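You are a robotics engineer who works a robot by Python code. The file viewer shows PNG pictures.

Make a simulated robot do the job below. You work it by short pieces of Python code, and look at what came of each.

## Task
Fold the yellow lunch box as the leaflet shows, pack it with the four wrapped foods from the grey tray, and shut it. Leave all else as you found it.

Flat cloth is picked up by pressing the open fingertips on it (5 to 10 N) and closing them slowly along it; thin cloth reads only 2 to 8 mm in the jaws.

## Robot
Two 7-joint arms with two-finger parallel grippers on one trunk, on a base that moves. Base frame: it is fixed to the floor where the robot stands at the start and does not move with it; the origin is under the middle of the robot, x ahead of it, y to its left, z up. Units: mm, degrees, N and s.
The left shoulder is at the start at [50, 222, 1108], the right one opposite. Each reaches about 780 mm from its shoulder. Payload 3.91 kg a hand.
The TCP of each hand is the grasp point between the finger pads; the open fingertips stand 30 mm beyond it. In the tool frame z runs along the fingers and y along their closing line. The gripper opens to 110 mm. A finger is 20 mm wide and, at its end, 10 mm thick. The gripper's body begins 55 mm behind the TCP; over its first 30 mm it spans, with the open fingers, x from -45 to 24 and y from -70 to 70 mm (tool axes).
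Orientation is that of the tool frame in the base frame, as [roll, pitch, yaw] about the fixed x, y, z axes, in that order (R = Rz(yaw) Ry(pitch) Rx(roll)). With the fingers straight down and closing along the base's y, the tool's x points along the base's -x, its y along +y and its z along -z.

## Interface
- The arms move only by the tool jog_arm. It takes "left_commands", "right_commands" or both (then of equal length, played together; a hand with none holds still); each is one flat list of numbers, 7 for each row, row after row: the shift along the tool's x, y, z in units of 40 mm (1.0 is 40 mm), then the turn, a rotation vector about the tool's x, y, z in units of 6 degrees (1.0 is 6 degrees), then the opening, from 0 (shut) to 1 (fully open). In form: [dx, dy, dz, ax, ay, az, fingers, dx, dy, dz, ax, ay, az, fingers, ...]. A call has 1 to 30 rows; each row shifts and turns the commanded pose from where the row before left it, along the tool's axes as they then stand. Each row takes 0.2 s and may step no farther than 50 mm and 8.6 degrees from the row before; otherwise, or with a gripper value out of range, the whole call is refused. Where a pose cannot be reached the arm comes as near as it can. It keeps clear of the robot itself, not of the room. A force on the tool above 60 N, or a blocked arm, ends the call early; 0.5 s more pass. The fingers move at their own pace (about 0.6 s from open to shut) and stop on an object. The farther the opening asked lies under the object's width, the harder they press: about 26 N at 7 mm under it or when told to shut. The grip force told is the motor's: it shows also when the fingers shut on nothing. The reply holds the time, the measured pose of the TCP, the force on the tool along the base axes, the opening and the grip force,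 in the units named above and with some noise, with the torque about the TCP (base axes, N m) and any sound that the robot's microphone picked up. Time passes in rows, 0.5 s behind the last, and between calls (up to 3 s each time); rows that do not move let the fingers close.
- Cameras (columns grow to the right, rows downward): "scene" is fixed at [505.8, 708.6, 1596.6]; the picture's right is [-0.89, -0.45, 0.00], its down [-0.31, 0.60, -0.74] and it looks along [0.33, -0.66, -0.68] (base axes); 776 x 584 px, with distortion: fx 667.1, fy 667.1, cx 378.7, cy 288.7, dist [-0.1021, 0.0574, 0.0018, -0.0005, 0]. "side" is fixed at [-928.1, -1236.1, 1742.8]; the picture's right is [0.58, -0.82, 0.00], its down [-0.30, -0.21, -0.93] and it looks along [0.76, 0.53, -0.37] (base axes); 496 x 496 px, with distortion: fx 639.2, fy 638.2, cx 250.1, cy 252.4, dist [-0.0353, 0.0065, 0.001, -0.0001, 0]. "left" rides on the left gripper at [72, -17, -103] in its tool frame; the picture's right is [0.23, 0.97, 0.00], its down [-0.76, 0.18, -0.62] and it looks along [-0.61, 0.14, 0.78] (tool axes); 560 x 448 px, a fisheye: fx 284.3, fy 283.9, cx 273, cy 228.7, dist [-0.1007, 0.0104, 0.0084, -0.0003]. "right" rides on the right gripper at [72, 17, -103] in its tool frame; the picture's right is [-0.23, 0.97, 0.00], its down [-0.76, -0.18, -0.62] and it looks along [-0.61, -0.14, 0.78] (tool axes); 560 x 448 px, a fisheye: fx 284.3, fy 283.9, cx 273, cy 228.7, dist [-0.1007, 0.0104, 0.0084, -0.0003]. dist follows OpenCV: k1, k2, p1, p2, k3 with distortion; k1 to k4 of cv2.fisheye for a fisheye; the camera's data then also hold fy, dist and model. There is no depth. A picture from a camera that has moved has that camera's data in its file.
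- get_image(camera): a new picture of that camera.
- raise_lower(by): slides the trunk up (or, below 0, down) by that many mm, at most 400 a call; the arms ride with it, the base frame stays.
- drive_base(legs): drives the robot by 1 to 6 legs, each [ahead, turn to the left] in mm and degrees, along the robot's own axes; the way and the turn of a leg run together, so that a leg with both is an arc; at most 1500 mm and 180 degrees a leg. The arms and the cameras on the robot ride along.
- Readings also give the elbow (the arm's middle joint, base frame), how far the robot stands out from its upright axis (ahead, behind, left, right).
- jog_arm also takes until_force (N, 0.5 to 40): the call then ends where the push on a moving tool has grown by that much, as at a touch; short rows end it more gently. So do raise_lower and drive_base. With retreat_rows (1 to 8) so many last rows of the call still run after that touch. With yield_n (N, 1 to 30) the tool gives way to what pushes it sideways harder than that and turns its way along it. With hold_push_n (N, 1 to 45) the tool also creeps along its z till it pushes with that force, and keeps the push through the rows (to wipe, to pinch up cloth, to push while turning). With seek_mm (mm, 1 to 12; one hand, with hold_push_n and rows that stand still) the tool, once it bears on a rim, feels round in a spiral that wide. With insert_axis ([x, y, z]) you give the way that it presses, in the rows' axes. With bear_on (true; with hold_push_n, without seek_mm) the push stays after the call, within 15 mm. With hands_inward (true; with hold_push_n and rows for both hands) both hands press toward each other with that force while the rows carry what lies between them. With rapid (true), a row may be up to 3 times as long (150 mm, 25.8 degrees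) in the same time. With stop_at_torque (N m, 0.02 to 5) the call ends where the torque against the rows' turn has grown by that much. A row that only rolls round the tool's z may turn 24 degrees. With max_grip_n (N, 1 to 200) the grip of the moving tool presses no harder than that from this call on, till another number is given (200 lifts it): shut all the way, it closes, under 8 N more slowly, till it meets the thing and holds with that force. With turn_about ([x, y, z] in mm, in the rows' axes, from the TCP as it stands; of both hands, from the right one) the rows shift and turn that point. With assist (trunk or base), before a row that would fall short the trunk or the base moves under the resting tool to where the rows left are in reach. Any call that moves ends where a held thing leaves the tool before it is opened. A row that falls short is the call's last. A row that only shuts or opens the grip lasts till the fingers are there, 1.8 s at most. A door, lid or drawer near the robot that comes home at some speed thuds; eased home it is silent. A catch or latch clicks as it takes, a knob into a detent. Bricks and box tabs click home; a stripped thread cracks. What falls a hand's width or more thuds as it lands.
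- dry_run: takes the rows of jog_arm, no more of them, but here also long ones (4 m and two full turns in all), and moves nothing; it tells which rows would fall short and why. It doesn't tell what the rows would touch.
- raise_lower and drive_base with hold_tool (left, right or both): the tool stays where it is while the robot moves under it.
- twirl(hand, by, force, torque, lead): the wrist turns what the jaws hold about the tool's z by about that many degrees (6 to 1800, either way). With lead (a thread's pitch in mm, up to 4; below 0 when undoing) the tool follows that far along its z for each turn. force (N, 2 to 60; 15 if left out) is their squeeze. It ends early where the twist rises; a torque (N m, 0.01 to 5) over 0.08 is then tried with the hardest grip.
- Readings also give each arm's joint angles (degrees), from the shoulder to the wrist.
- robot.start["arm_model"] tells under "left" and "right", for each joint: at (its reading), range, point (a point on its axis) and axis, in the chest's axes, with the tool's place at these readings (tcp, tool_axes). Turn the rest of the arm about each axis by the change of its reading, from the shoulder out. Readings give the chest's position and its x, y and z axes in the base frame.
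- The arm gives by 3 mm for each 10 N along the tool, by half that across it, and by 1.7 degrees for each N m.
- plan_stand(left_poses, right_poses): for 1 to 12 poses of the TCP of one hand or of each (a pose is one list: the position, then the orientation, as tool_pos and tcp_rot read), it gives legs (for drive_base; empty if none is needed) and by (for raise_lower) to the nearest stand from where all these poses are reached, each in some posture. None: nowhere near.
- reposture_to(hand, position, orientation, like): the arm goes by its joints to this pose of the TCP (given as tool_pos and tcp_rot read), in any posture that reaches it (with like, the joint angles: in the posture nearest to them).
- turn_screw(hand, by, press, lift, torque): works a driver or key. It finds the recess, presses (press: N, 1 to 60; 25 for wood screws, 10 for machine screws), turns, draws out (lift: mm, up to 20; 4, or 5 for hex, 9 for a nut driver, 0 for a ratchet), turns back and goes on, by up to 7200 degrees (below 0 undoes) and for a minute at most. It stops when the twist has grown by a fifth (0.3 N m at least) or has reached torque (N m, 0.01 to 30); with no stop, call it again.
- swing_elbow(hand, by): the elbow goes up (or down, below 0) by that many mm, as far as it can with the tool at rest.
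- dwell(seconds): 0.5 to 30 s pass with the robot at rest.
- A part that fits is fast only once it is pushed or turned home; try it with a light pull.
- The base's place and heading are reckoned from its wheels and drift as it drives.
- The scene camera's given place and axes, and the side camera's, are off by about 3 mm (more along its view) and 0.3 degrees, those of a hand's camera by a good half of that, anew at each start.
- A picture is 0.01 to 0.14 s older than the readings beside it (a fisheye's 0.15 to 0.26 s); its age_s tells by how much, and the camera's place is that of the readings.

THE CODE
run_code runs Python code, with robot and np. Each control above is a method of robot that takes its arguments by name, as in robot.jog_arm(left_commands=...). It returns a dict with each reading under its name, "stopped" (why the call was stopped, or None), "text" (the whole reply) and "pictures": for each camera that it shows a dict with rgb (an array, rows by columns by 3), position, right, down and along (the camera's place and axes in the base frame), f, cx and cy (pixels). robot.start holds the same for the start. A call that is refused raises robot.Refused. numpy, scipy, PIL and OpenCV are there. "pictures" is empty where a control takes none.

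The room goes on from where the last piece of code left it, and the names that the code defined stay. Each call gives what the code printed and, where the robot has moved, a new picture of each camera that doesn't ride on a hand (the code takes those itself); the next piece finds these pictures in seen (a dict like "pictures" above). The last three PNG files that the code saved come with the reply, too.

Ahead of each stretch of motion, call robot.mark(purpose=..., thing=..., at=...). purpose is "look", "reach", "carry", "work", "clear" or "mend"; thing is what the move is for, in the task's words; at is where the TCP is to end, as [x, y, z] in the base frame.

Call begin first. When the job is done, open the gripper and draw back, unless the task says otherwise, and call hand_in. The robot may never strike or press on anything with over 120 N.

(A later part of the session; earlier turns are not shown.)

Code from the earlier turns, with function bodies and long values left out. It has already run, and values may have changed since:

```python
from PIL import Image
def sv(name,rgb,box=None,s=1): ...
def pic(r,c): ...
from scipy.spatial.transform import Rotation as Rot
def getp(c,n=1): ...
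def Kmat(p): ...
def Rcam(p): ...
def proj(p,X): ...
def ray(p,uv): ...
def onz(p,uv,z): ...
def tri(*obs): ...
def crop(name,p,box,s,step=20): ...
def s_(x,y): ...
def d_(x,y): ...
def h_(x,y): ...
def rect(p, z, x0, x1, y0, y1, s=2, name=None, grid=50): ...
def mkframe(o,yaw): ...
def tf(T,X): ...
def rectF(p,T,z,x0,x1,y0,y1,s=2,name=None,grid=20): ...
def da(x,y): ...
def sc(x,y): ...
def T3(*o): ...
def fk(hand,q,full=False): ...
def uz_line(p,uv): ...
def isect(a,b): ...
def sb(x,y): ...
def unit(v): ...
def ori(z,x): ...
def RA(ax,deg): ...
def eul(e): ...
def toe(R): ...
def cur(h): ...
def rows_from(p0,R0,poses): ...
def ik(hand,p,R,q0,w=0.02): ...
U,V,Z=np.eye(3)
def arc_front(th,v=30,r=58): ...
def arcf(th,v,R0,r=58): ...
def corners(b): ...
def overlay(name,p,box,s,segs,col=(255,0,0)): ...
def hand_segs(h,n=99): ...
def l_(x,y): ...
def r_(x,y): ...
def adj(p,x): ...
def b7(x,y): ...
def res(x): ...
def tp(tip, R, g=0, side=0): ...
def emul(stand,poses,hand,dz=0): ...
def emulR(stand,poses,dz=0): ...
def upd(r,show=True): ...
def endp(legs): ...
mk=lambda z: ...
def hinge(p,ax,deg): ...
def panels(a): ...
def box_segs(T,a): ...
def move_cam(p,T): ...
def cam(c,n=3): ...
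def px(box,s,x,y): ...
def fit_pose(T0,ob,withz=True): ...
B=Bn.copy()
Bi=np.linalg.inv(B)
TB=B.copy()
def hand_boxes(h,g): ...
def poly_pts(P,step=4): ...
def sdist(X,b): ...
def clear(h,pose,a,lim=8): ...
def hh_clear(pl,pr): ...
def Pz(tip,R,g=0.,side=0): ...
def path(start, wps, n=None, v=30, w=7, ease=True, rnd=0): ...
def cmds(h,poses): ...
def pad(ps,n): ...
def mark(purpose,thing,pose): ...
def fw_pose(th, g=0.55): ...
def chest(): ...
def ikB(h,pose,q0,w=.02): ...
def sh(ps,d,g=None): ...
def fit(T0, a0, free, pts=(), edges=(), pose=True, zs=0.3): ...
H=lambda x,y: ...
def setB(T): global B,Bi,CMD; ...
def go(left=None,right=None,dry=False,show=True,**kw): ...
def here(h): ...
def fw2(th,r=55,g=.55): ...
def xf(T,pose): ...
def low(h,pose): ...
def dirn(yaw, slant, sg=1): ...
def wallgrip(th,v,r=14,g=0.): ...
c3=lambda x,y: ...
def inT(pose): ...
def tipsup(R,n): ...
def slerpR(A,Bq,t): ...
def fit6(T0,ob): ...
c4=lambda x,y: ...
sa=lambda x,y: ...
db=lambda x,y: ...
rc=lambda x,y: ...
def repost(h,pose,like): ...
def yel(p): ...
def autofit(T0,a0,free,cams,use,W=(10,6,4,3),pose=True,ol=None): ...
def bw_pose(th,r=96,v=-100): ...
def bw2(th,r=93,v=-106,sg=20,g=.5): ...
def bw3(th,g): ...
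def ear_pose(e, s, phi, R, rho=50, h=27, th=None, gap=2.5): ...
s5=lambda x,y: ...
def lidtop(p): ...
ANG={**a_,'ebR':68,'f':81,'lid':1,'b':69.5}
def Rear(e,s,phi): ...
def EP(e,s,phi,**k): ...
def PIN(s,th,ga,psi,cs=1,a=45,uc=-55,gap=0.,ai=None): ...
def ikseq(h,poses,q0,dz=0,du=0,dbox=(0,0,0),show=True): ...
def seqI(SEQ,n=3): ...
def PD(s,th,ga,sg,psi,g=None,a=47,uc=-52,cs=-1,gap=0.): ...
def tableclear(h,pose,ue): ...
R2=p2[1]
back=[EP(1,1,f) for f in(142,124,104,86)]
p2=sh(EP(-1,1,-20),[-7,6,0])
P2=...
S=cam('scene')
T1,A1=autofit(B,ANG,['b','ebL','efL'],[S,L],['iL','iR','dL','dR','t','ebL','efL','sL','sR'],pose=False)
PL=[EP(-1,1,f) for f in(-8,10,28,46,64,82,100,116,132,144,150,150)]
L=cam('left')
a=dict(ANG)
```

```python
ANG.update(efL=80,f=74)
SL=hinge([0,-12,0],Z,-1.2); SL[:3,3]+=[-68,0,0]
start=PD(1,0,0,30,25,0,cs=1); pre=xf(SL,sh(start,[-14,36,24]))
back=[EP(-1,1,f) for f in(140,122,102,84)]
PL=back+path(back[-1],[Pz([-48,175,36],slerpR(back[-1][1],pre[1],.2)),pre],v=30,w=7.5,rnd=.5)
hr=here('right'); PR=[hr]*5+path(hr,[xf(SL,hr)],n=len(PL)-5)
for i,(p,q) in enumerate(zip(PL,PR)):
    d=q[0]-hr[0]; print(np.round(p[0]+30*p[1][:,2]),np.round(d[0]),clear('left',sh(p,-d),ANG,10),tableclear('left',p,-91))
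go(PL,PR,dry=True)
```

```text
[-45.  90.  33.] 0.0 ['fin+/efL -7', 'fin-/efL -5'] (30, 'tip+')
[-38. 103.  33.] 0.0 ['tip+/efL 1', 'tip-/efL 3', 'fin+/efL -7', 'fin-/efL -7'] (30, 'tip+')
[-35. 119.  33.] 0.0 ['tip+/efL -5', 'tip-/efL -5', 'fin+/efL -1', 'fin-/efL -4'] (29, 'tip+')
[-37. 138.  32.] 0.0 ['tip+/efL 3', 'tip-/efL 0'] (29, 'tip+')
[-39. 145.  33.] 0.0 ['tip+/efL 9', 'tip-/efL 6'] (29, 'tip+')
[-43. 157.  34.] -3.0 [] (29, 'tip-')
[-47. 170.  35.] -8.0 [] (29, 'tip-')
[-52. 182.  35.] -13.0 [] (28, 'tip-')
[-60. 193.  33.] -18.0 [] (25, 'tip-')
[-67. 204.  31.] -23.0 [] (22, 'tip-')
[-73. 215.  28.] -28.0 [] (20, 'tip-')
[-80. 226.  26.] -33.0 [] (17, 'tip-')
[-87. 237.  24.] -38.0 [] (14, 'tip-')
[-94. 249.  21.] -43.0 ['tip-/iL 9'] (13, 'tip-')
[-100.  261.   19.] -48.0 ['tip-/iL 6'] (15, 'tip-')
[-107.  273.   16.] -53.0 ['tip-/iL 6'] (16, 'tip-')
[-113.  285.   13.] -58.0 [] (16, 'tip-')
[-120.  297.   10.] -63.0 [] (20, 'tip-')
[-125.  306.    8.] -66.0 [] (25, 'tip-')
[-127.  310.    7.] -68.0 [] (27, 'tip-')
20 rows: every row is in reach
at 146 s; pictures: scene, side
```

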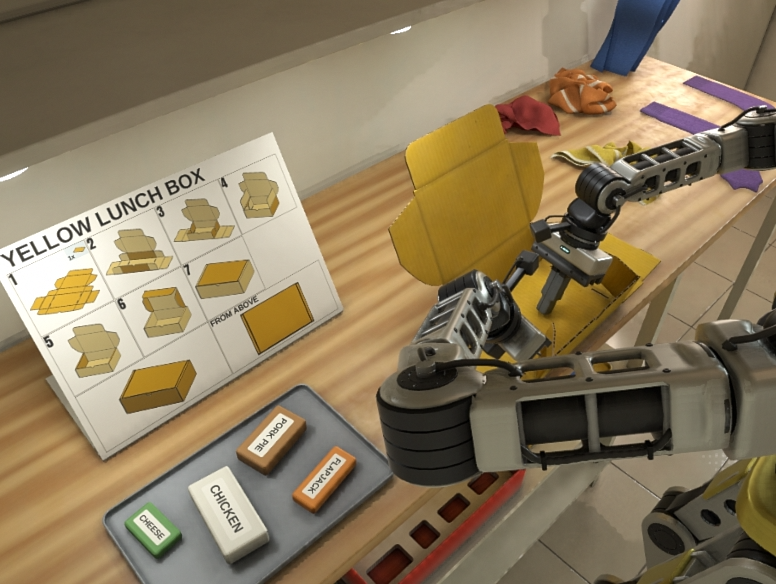

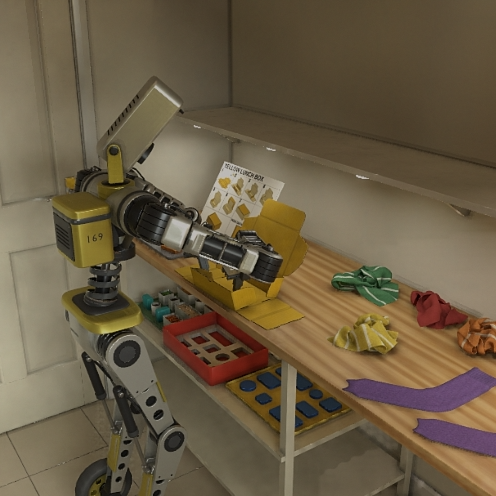

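```python
PL=back+path(back[-1],[Pz([-48,175,36],slerpR(back[-1][1],pre[1],.2)),Pz([-108,280,27],slerpR(back[-1][1],pre[1],.82)),pre],v=30,w=8,rnd=.5)
PR=[hr]*5+path(hr,[xf(SL,hr)],n=len(PL)-5)
print(len(PL),[clear('left',sh(p,hr[0]-q[0]),ANG,10) for p,q in zip(PL,PR)][5:])
mark('reach','yellow lunch box (left side wall)',pre)
r=go(PL,PR)
S=cam('scene'); L=cam('left'); Rr=cam('right')
T1,A1=autofit(B@SL,ANG,['b','f','ebL','efL'],[S,L],['iL','iR','sL','sR','dL','dR'])
overlay('o.png',S,(360,80,740,480),3,box_segs(T1,A1)); overlay('l.png',L,(0,0,560,448),2,box_segs(T1,A1))
```

```text
19 [[], [], [], [], [], [], [], [], [], [], [], [], [], []]
t=150.4 stop=None
 l tip(B)=[-126.   311.9    6. ] F(B)=[0.1 0.1 0.5] T=[-0.    0.03  0.02] open=0.0 gf=20.8 q=[  42   91 -102  106   12   38  -74]
 r tip(B)=[-60.  -13.1   4.6] F(B)=[ 9.1 -0.1 20.9] T=[ 0.01 -0.28 -0.02] open=0.0 gf=20.2 q=[  59   38  -87  116 -120   66   -3]
  > left joints allow a turn about the tool's z of: [90.0, -240.0]
  > right joints allow a turn about the tool's z of: [220.0, -200.0]
   left meas-cmd [ 1.3  1.7 -1. ] [0.  0.1 0. ]
   right meas-cmd [ 7.2 -1.3 12.5] [ 0.6 -1.6  0.3]
n 230 med 0.78 dpose [16.68  4.17  0.07] {'b': 61.3, 'f': 74.0, 'ebL': 80.0, 'efL': 80.0}
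at 150 s; pictures: scene, side, o.png, l.png
```

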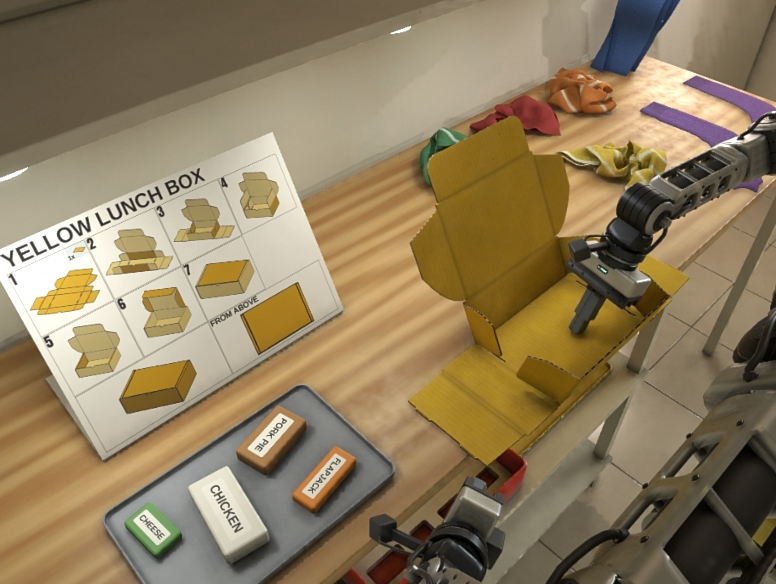

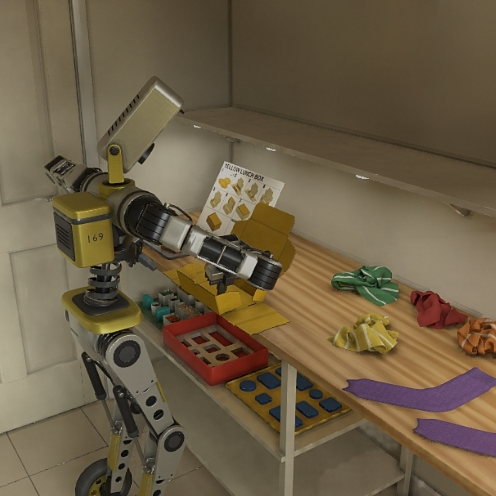

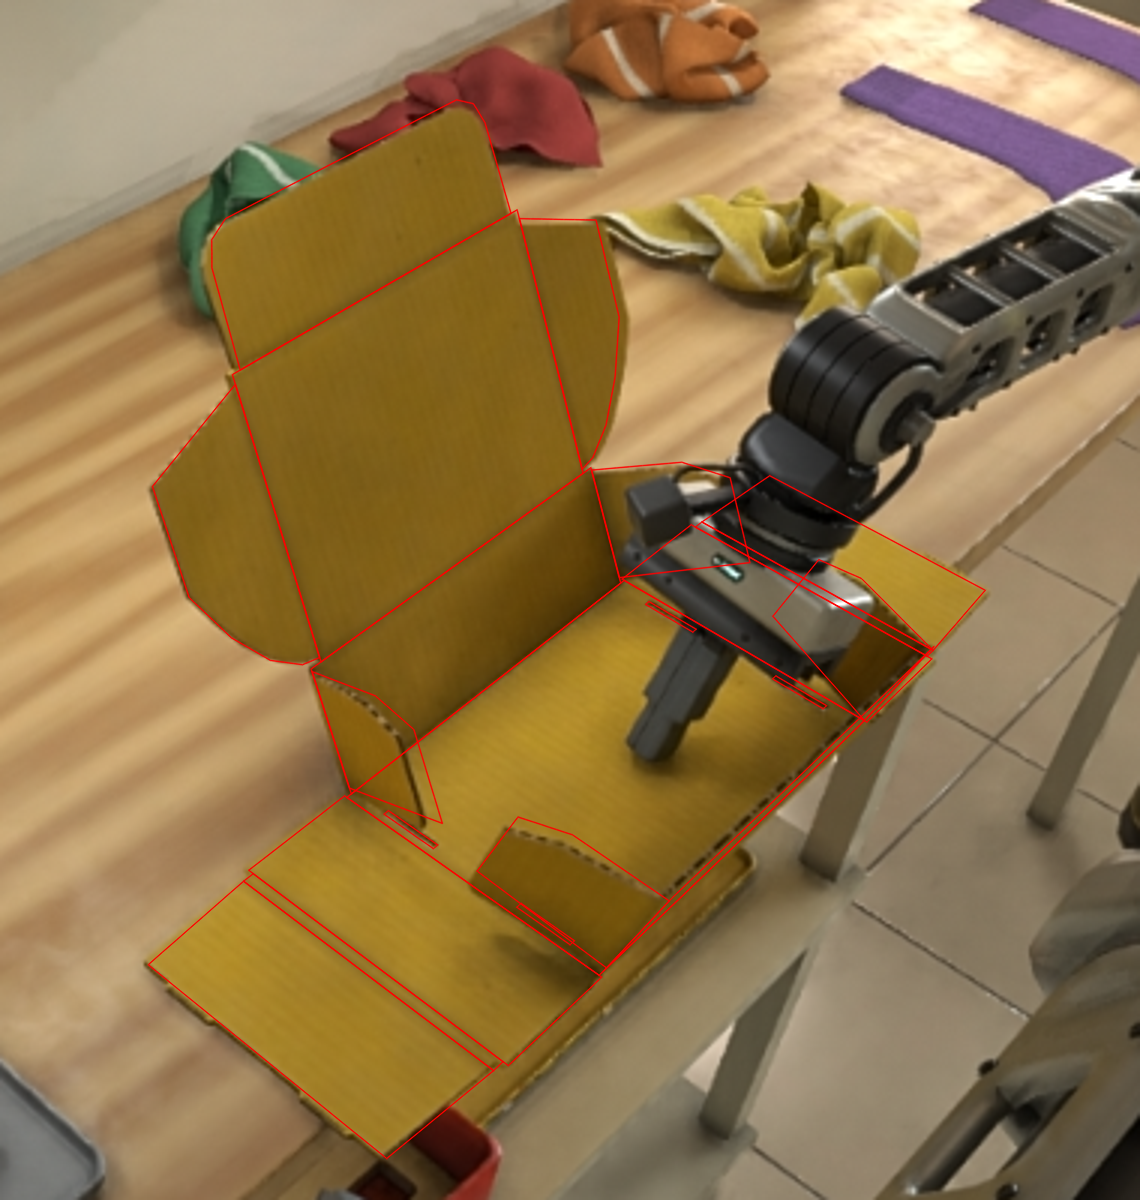

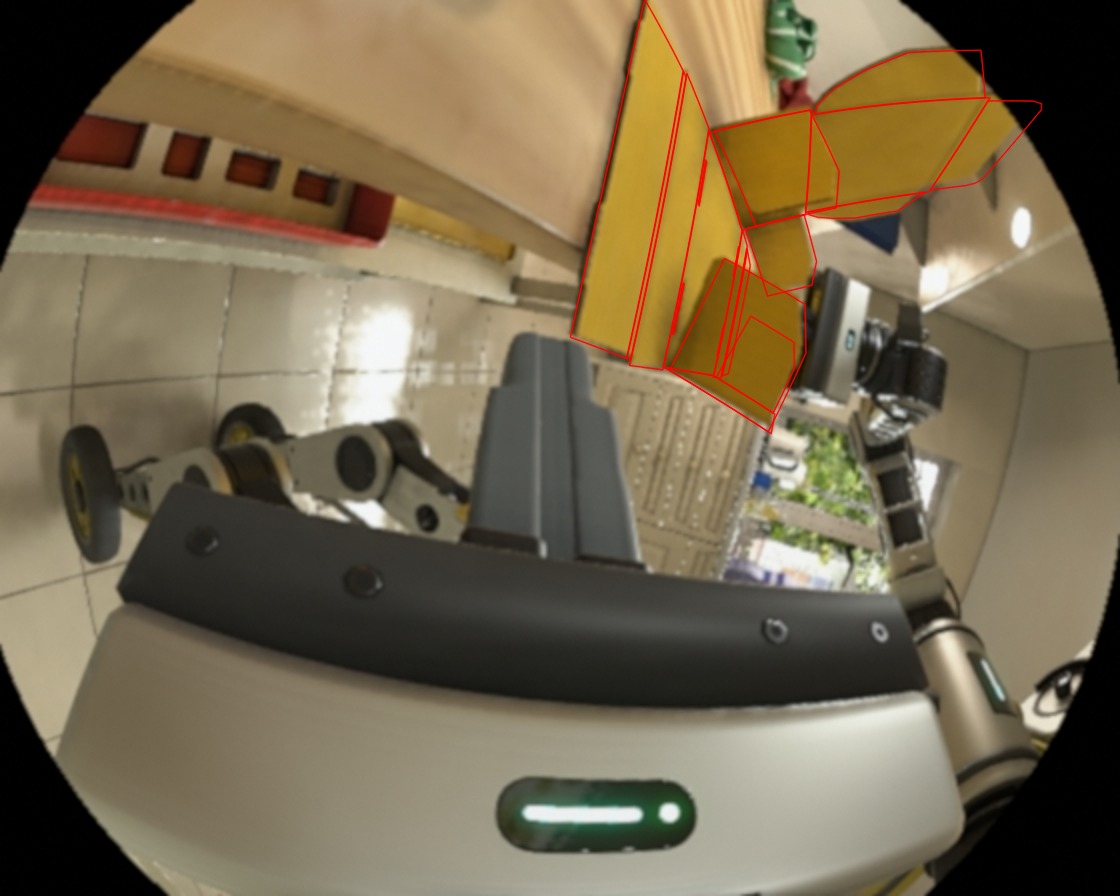

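```python
ANG.update(b=62,ebL=73,efL=76)
T2,A2=autofit(T1,ANG,[],[S,L],['iL','iR','sL','sR'])
T3,A3=autofit(T1,ANG,[],[L],['iL','sL'])
setB(T2)
T4,A4=autofit(B,ANG,['b','lid','dL','dR','t'],[S,L],['dL','dR','t'],pose=False)
edge=[(tf(TB,[-111,v0,-3]),tf(TB,[-111,v0+100,-3])) for v0 in range(-300,700,100)]
overlay('l.png',L,(100,0,420,240),4,box_segs(B,A4)+edge)
overlay('o.png',S,(360,280,740,520),3,box_segs(B,A4)+edge)
print([np.round(tf(Bi,tf(TB,[-111,v,-3]))) for v in(360,-170)])
```

```text
n 113 med 0.98 dpose [ 1.08 -0.04 -0.23] {}
n 47 med 0.33 dpose [ 3.16 -6.25  0.28] {}
box in table frame [-63.63  99.3    0.  ] yaw 0.0
n 168 med 0.50 dpose [0. 0. 0.] {'b': 60.7, 'lid': 0.0, 'dL': 1.0, 'dR': 1.7, 't': -3.2}
[array([-47., 261.,  -3.]), array([ -48., -269.,   -3.])]
at 150 s; pictures: l.png, o.png
```

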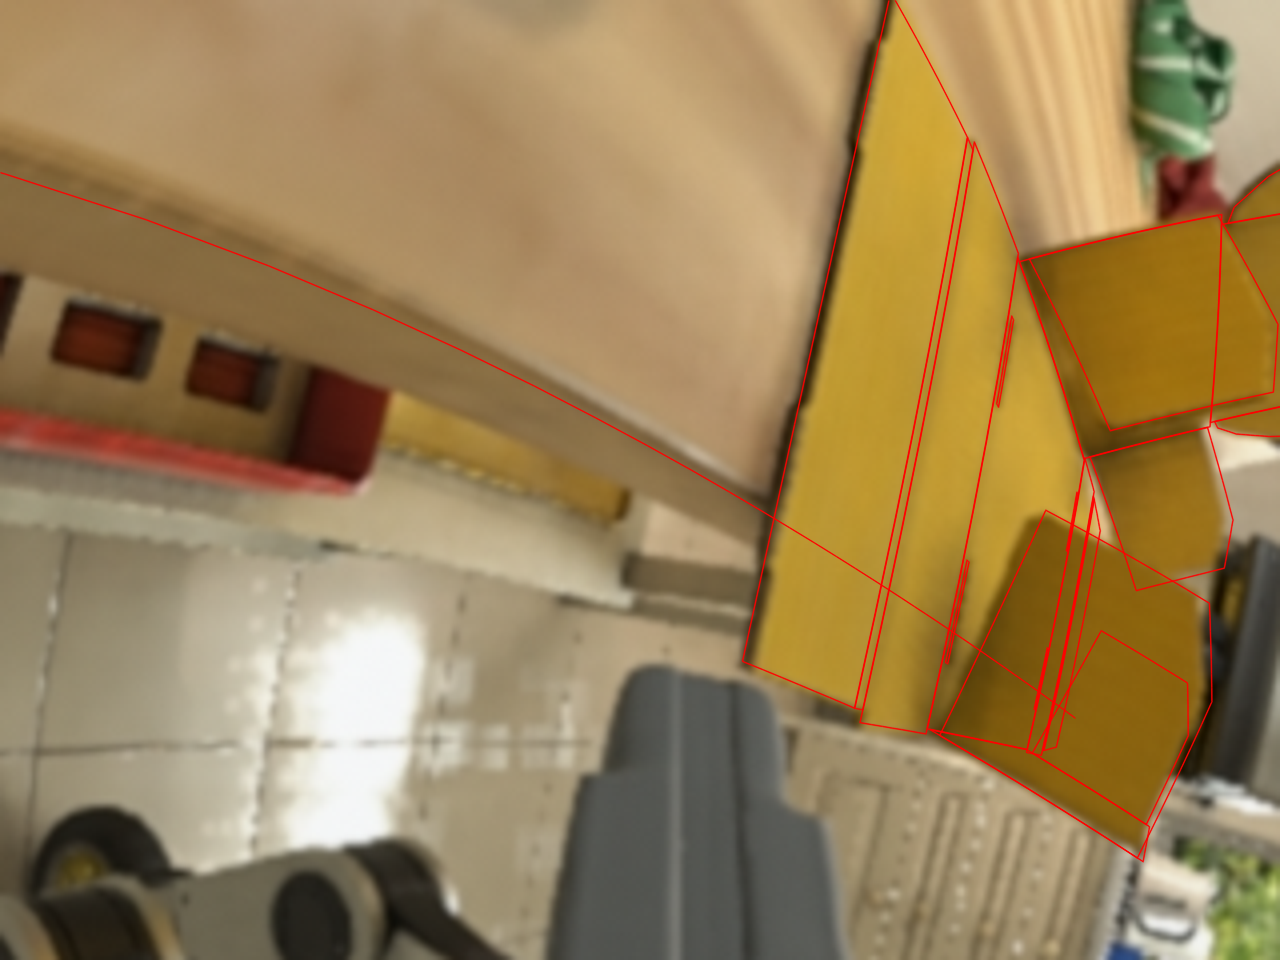

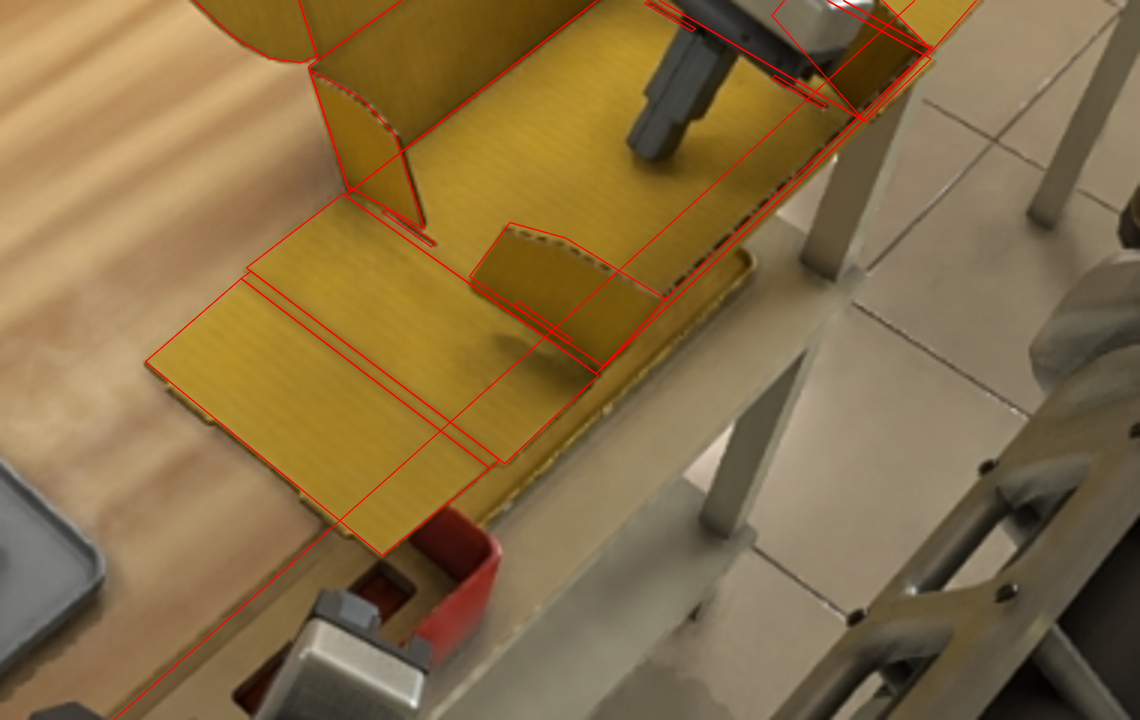

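```python
ANG.update(b=61,lid=0,dL=0,dR=0,t=-3)
SD=[(0,0,30,25,0,-62),(10,6,27,24,4,-61),(22,12,23,21,18,-59),(36,17,19,18,40,-57),(52,22,15,15,65,-55),(68,26,12,13,88,-54),(84,30,9,11,99.5,-53)]
def PS(s,k,gap=0.): return PD(s,k[0],k[1],k[2],k[3],k[4],uc=k[5],cs=1,gap=gap)
st=PS(1,SD[0],gap=2.5)
PL=path(here('left'),[sh(st,[-5,27,3]),st],v=16,rnd=.3)
lift=[PS(1,k) for k in seqI(SD[:4],2)[1:]]
for p,k in zip(PL+lift,[SD[0]]*len(PL)+seqI(SD[:4],2)[1:]):
    a=dict(ANG); a.update(sL=k[0],iL=k[1]); print(np.round(p[0]+30*p[1][:,2]),round(p[2]*110),tableclear('left',p,-47),clear('left',p,a,5))
hr=here('right'); PR=path(hr,[sh(hr,[6,0,0])],n=3)
go(PL+lift,PR,dry=True)
```

```text
[-81. 303.   2.] 0 (25, 'tip+') []
[-73. 302.  -8.] 0 (17, 'tip+') []
[-67. 298. -16.] 0 (11, 'tip+') []
[-64. 286. -18.] 0 (8, 'tip+') []
[-63. 277. -19.] 0 (7, 'tip+') []
[-62. 273. -19.] 0 (6, 'tip+') []
[-62. 271.  -1.] 2 (5, 'tip-') ['tip+/iL 4']
[-61. 267.  15.] 4 (11, 'tip-') ['tip+/iL 3']
[-60. 262.  31.] 11 (22, 'tip-') ['tip+/iL 3']
[-59. 256.  43.] 18 (30, 'tip-') ['tip+/iL 3']
[-58. 247.  54.] 29 (35, 'tip-') ['tip+/iL 3']
[-57. 235.  63.] 40 (39, 'tip-') ['tip+/iL 3']
12 rows: every row is in reach
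at 150 s; pictures: scene, side
```

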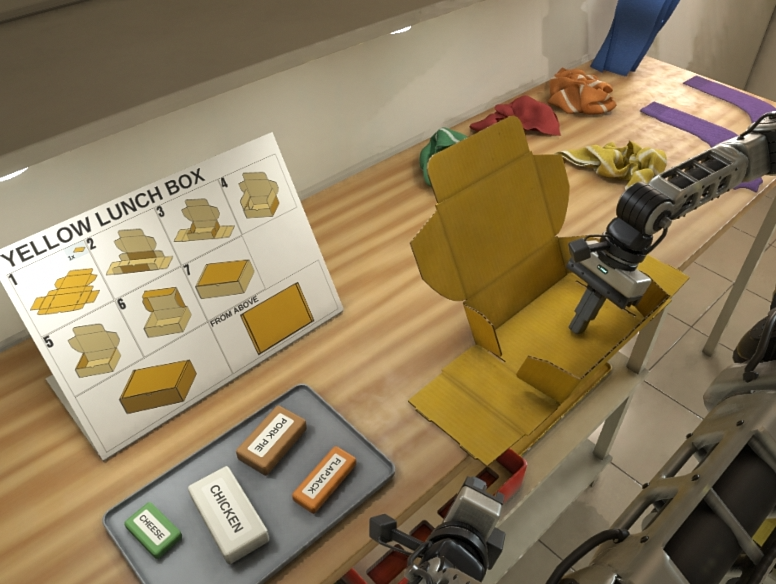

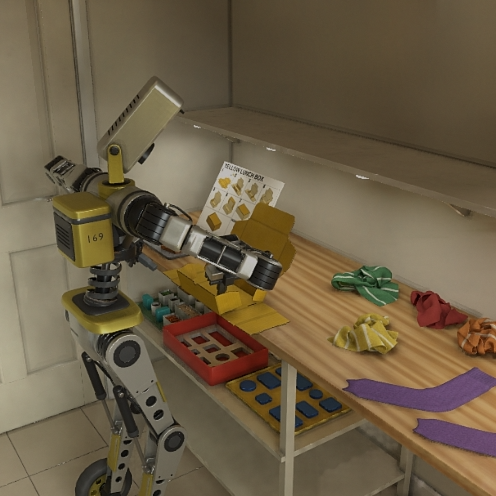

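```python
SD=[(0,0,30,23,0,-62,40),(10,6,27,22,0,-61,41),(22,12,23,20,18,-59,42),(36,17,19,17,40,-57,44),(52,22,15,15,65,-55,46),(68,26,12,13,88,-54,47),(84,30,9,11,99.5,-53,47)]
def PS(s,k,gap=0.): return PD(s,k[0],k[1],k[2],k[3],k[4],uc=k[5],a=k[6],cs=1,gap=gap)
st=PS(1,SD[0],gap=2.5)
PL=path(here('left'),[sh(st,[-5,33,3]),st],v=18,rnd=.3)
lift=[PS(1,k) for k in seqI(SD[:4],2)[1:]]
print([tableclear('left',p,-47) for p in PL+lift[:2]], min((corners(hand_boxes('left',0)[6])@st[1].T+st[0])[:,2]))
mark('work','yellow lunch box (left side wall)',lift[-1])
r=go(PL+lift,PR)
S=cam('scene'); L=cam('left')
a=dict(ANG); a.update(sL=36,iL=17)
T1,A1=autofit(B,a,['sL','iL'],[S,L],['iL','sL'],pose=False)
overlay('o.png',S,(360,200,740,520),3,box_segs(B,A1)); overlay('l.png',L,(0,0,560,448),2,box_segs(B,A1))
```

```text
[(24, 'tip-'), (17, 'tip+'), (10, 'tip+'), (8, 'tip+'), (7, 'tip+'), (6, 'tip+'), (5, 'tip-'), (11, 'tip-')] 11.919650752499836
t=153.3 stop=None
 l tip(B)=[-56.9 233.8  61.3] F(B)=[0.3 0.9 0.3] T=[-0.   -0.02 -0.01] open=40.1 gf=0.0 q=[  53   86 -102  110    2   40  -54]
 r tip(B)=[ -9.7 -17.1   4.5] F(B)=[-0.6 -2.9 22. ] T=[-0.01  0.05 -0.03] open=0.0 gf=20.3 q=[  59   37  -87  115 -118   66   -4]
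  > left joints allow a turn about the tool's z of: [120.0, -230.0]
  > right joints allow a turn about the tool's z of: [220.0, -200.0]
   left meas-cmd [0.  0.3 0.6] [ 0.3 -0.2  0. ]
   right meas-cmd [ 1.8 -1.1 12.5] [ 0.4 -0.6  0.5]
n 71 med 0.49 dpose [0. 0. 0.] {'sL': 37.4, 'iL': 14.3}
at 153 s; pictures: scene, side, o.png, l.png
```

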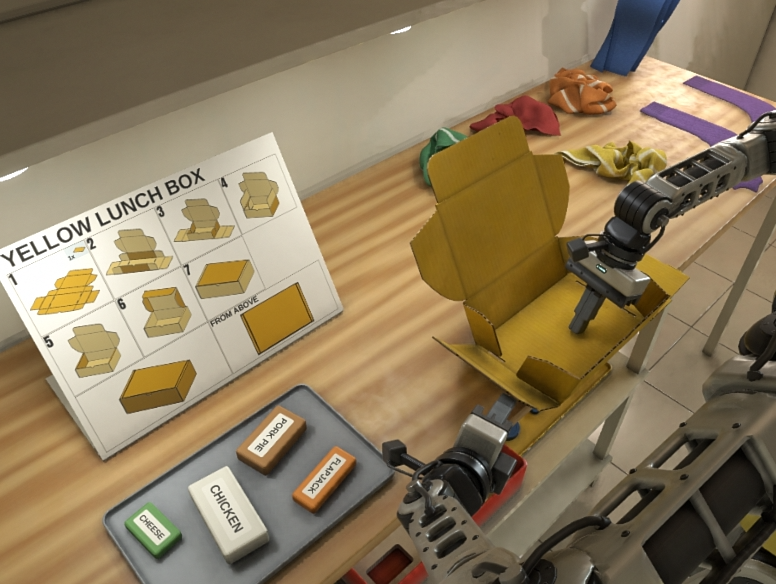

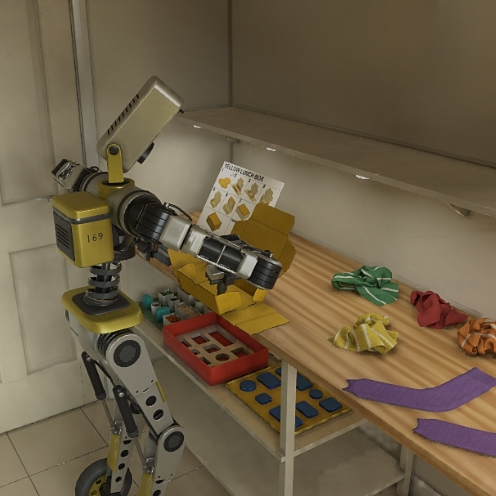

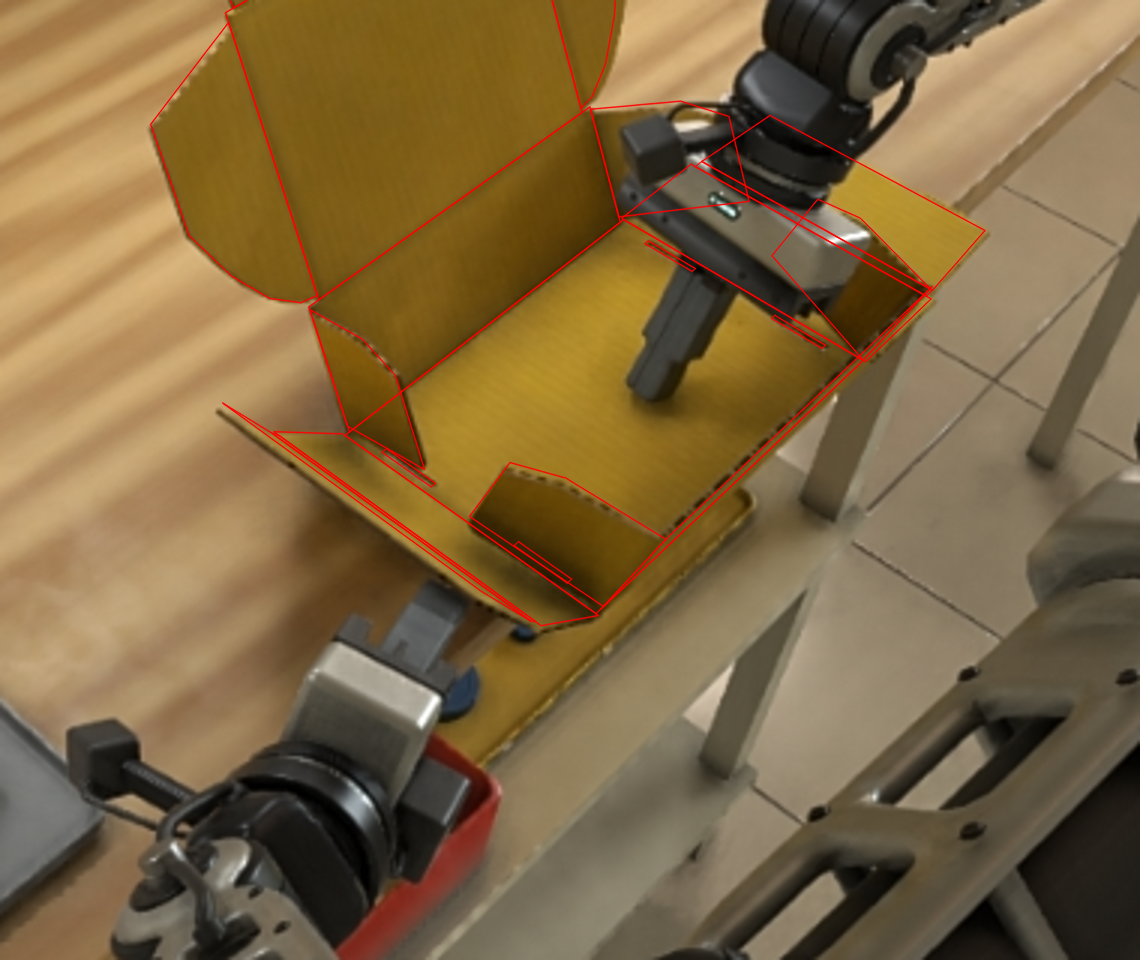

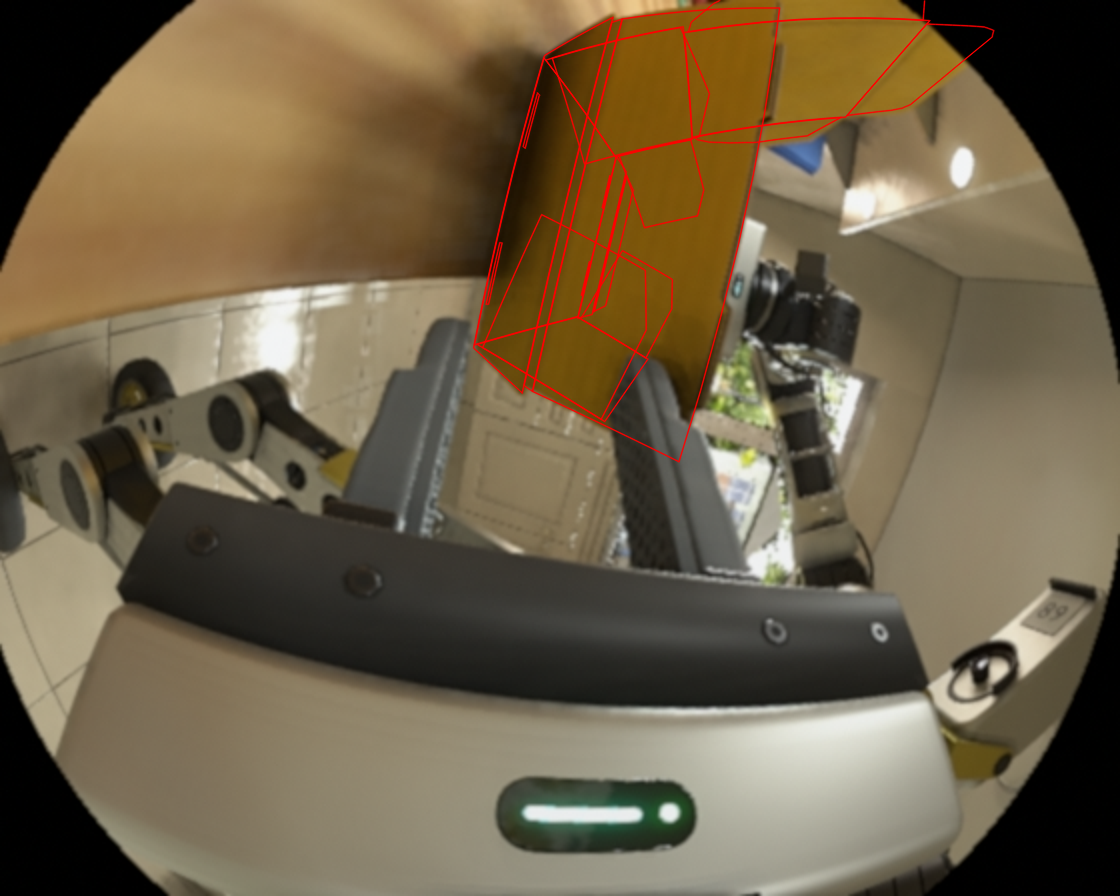

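```python
def PE(s,th,ga,psi,uc=-53,a=47,gap=0.): return PD(s,th,ga,None,psi,None,uc=uc,a=a,cs=1,gap=gap)
PL=[PS(1,k) for k in seqI(SD[3:],2)[1:]]+[PE(1,89,40,10),PE(1,90.5,52,9),PE(1,91,64,8)]
print([round(p[2]*110) for p in PL]); go(PL,dry=True)
mark('work','yellow lunch box (left side wall)',PL[-1])
r=go(PL)
S=cam('scene'); L=cam('left'); Rr=cam('right')
a=dict(ANG); a.update(sL=91,iL=64,ebL=95,efL=95)
overlay('o.png',S,(380,200,700,480),4,box_segs(B,a)); overlay('l.png',L,(0,0,560,448),2,box_segs(B,a))
crop('c.png',S,(420,250,640,450),5)
```

```text
[52, 65, 76, 88, 94, 100, 96, 93, 88]
9 rows: every row is in reach
Traceback (most recent call last):
  File "code83", line 6, in <module>
    r=go(PL)
  File "code26", line 8, in go
    r=upd(robot.jog_arm(**a,**kw),show)
          ~~~~~~~~~~~~~^^^^^^^^^^
Refused: row 7 steps farther than a row can; nothing moved
at 153 s; pictures: scene, side
```

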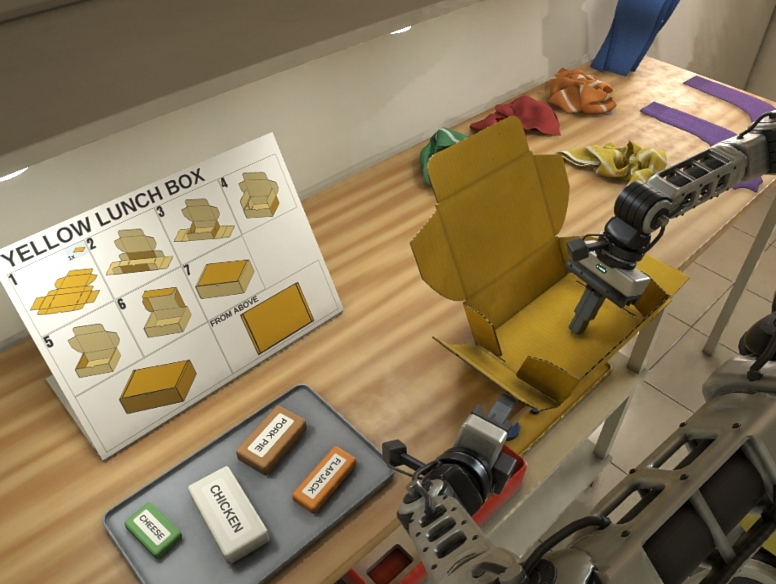

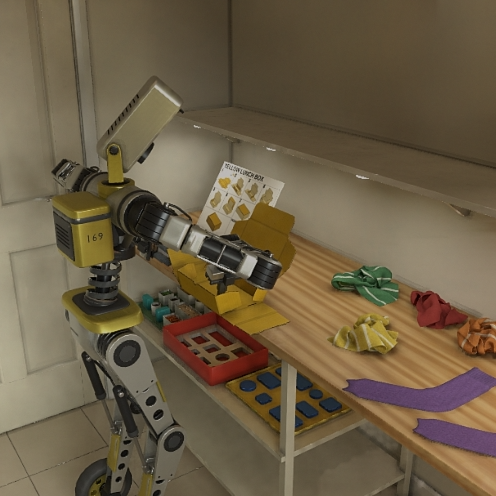

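```python
SD[5]=(69,26,13,13,88,-54,47); SD[6]=(86,32,12,11,99,-53,47)
PL=[PS(1,k) for k in seqI(SD[3:],2)[1:]]+[PE(1,89,41,10),PE(1,90.5,52,9),PE(1,91,64,8)]
def steps(h,P):
    K=[here(h)]+P; return [(round(np.linalg.norm(b[0]-a[0])),round(np.degrees(Rot.from_matrix(a[1].T@b[1]).magnitude()),1)) for a,b in zip(K,K[1:])]
print(steps('left',PL))
mark('work','yellow lunch box (left side wall)',PL[-1])
r=go(PL)
S=cam('scene'); L=cam('left'); Rr=cam('right')
a=dict(ANG); a.update(sL=91,iL=64,ebL=95,efL=95)
overlay('o.png',S,(380,200,700,480),4,box_segs(B,a)); overlay('l.png',L,(0,0,560,448),2,box_segs(B,a))
crop('c.png',S,(420,250,640,450),5)
```

```text
[(16, np.float64(2.2)), (18, np.float64(2.2)), (19, np.float64(1.4)), (21, np.float64(1.4)), (22, np.float64(1.1)), (21, np.float64(1.1)), (9, np.float64(7.6)), (7, np.float64(7.1)), (6, np.float64(6.6))]
t=155.5 stop=None
 l tip(B)=[-52.  103.6  64.2] F(B)=[-0.   1.8  2.3] T=[-0.17 -0.05 -0.07] open=88.6 gf=1.1 q=[  89   64 -133  125  -21    9  -19]
 r tip(B)=[ -9.8 -17.1   4.6] F(B)=[-0.4 -2.3 23. ] T=[-0.04  0.    0.  ] open=0.0 gf=20.6 q=[  59   37  -87  115 -118   65   -4]
  > left joints allow a turn about the tool's z of: [200.0, -240.0]
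   left meas-cmd [0.8 2.  2.3] [-0.3 -0.2  0.3]
at 155 s; pictures: scene, side, o.png, l.png, c.png
```

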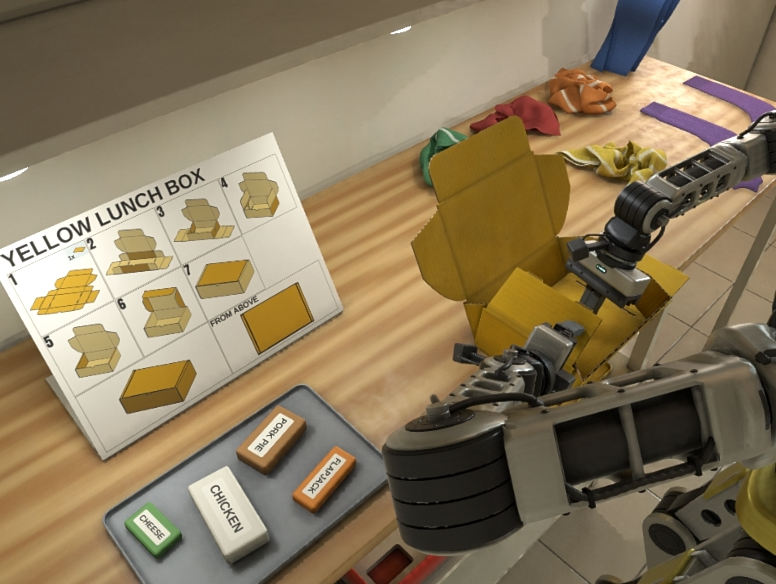

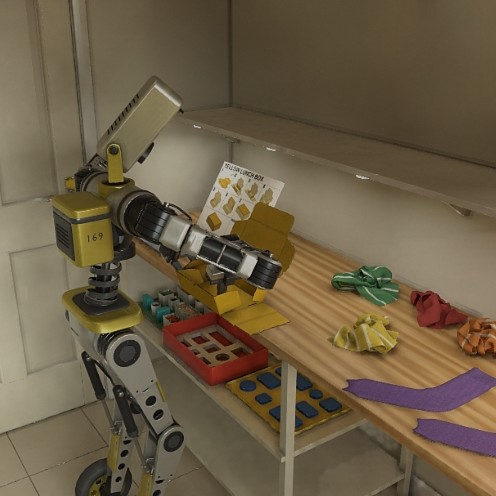

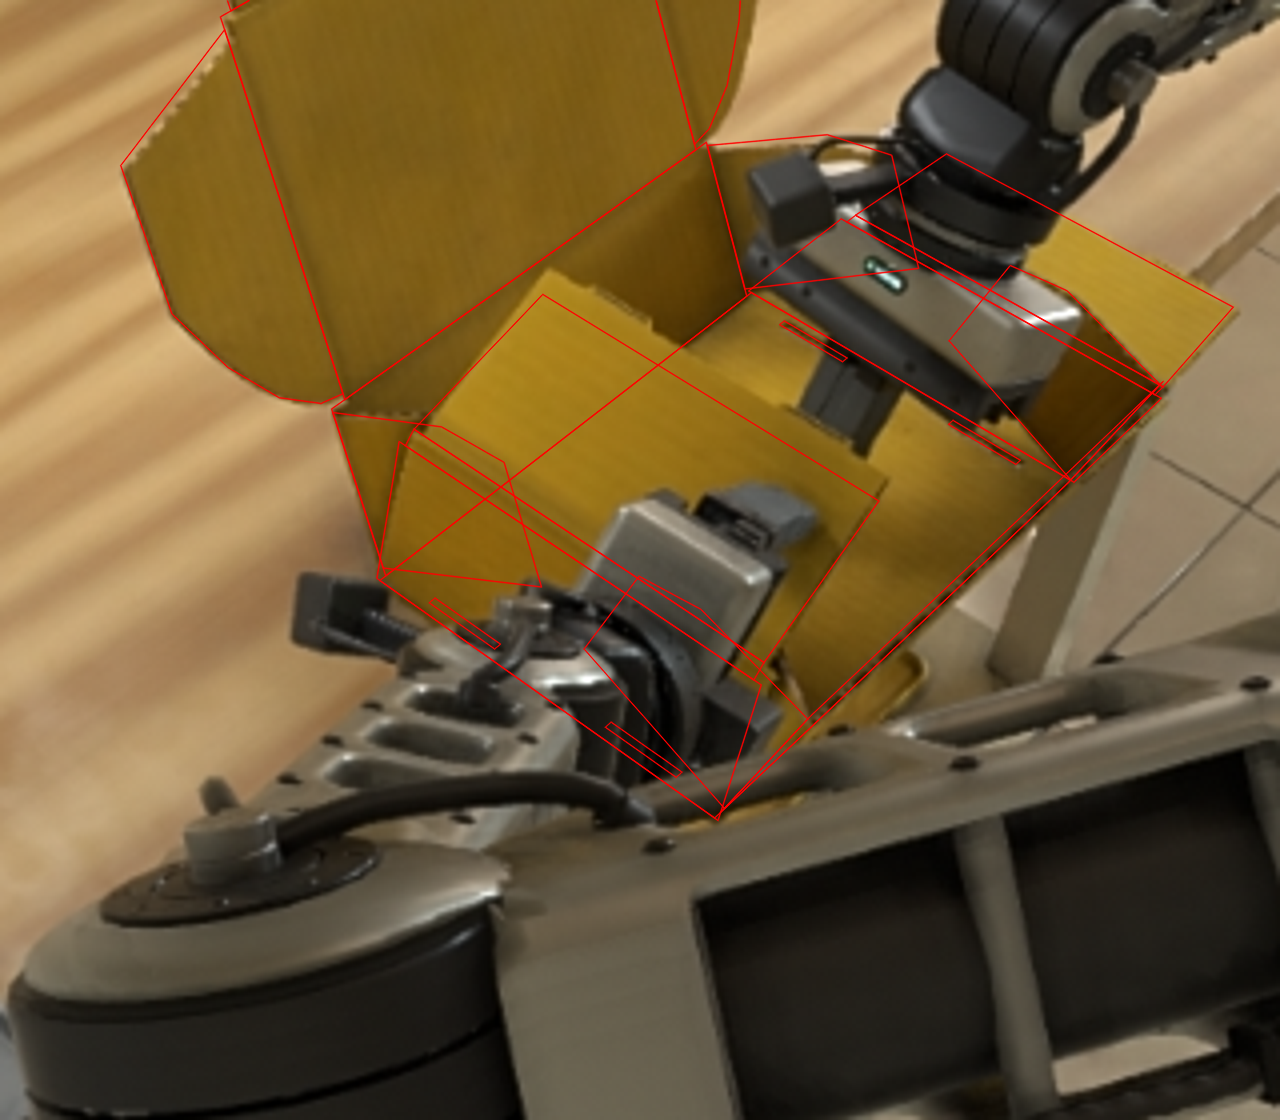

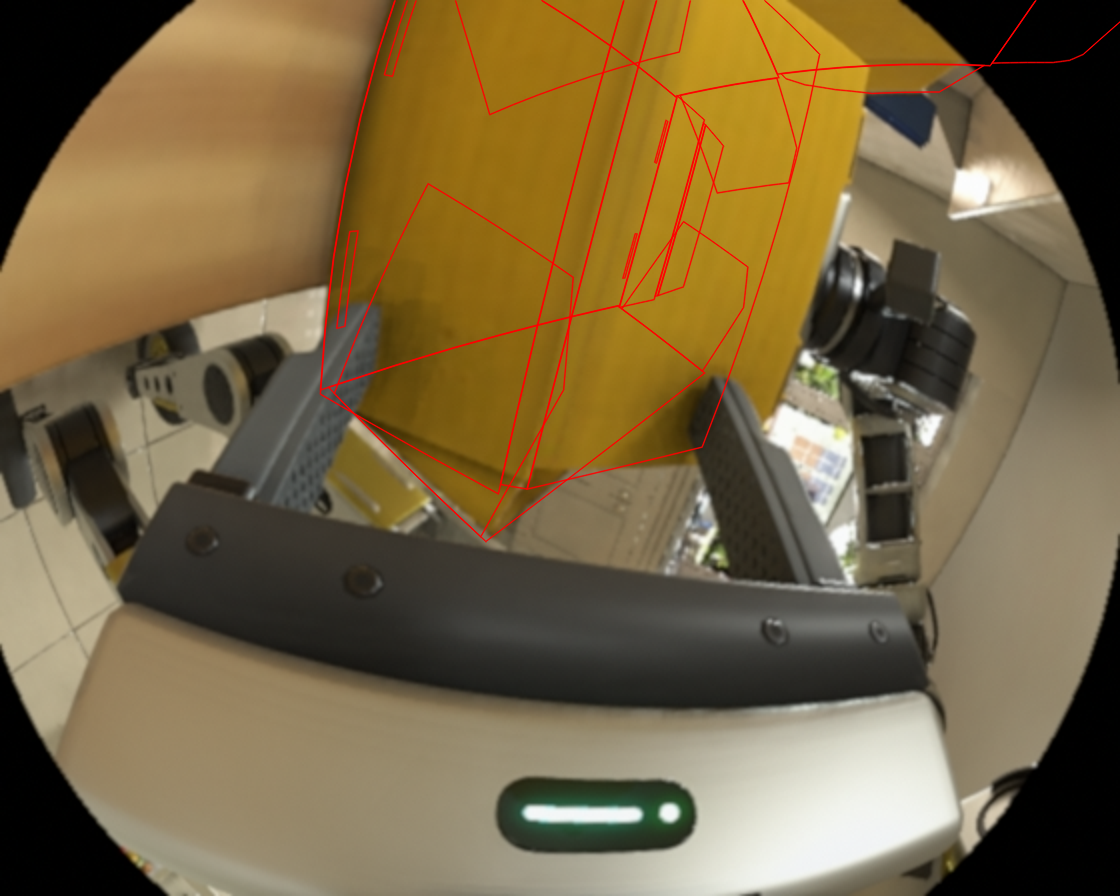

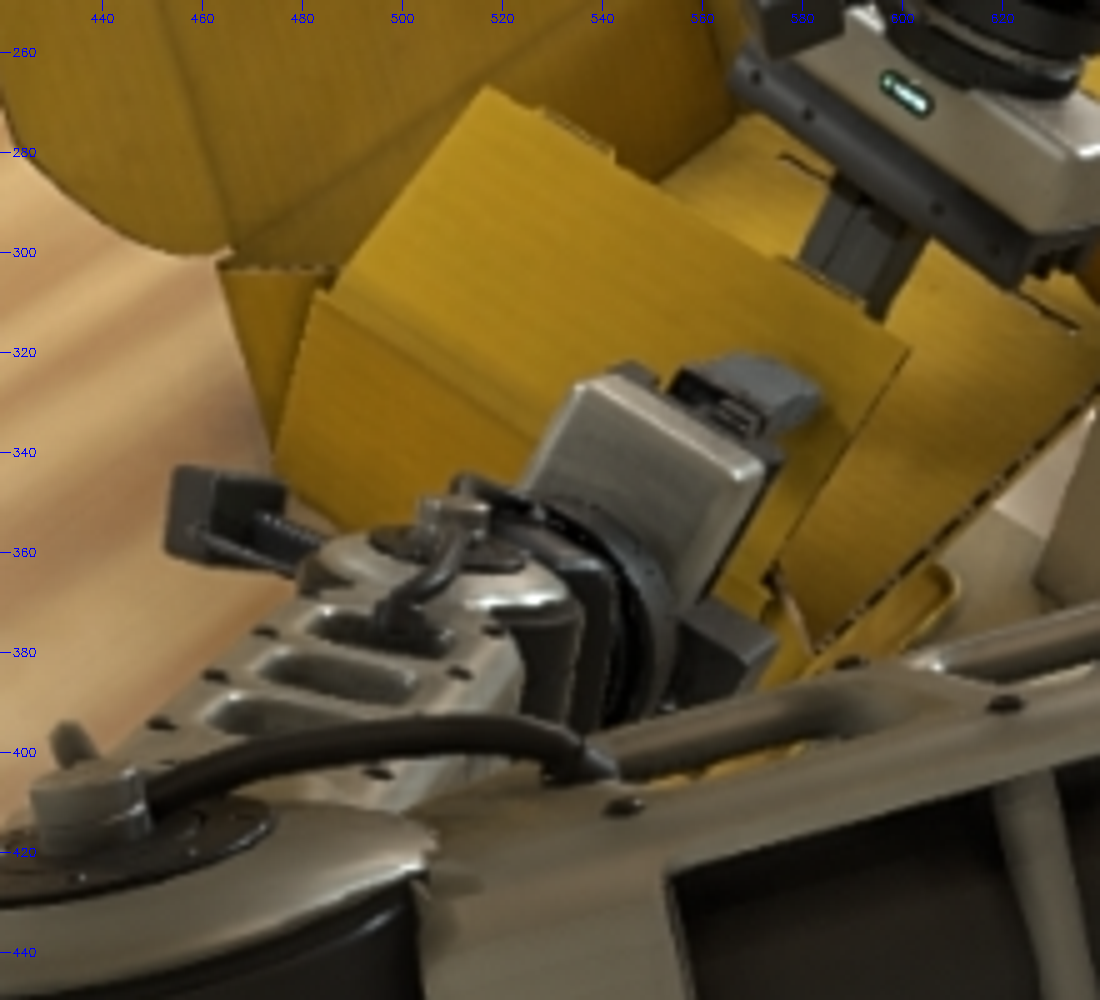

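```python
bx=(420,250,640,450)
pts=[(S,'iL',2,px(bx,5,487,85)),(S,'iL',3,px(bx,5,908,349)),(S,'sL',2,px(bx,5,317,290)),(L,'iL',2,H(868,66)),(L,'sL',3,H(505,468))]
a=dict(ANG); a.update(sL=96,iL=48,ebL=100,efL=100)
T1,A1=fit(B,a,['sL','iL'],pts,pose=False)
T2,A2=autofit(B,A1,['b'],[S],['dL','dR','t'],pose=False); A1['b']=A2['b']
overlay('o.png',S,(420,250,640,450),5,box_segs(B,A1)); overlay('l.png',L,(0,0,560,448),2,box_segs(B,A1))
Image.fromarray(Rr['rgb']).resize((1120,896),Image.BICUBIC).save('r.png')
```

```text
dpose [0. 0. 0. 0.] {'sL': 97.0, 'iL': 42.0} rms 2.25
n 96 med 1.56 dpose [0. 0. 0.] {'b': 63.2}
at 155 s; pictures: o.png, l.png, r.png
```

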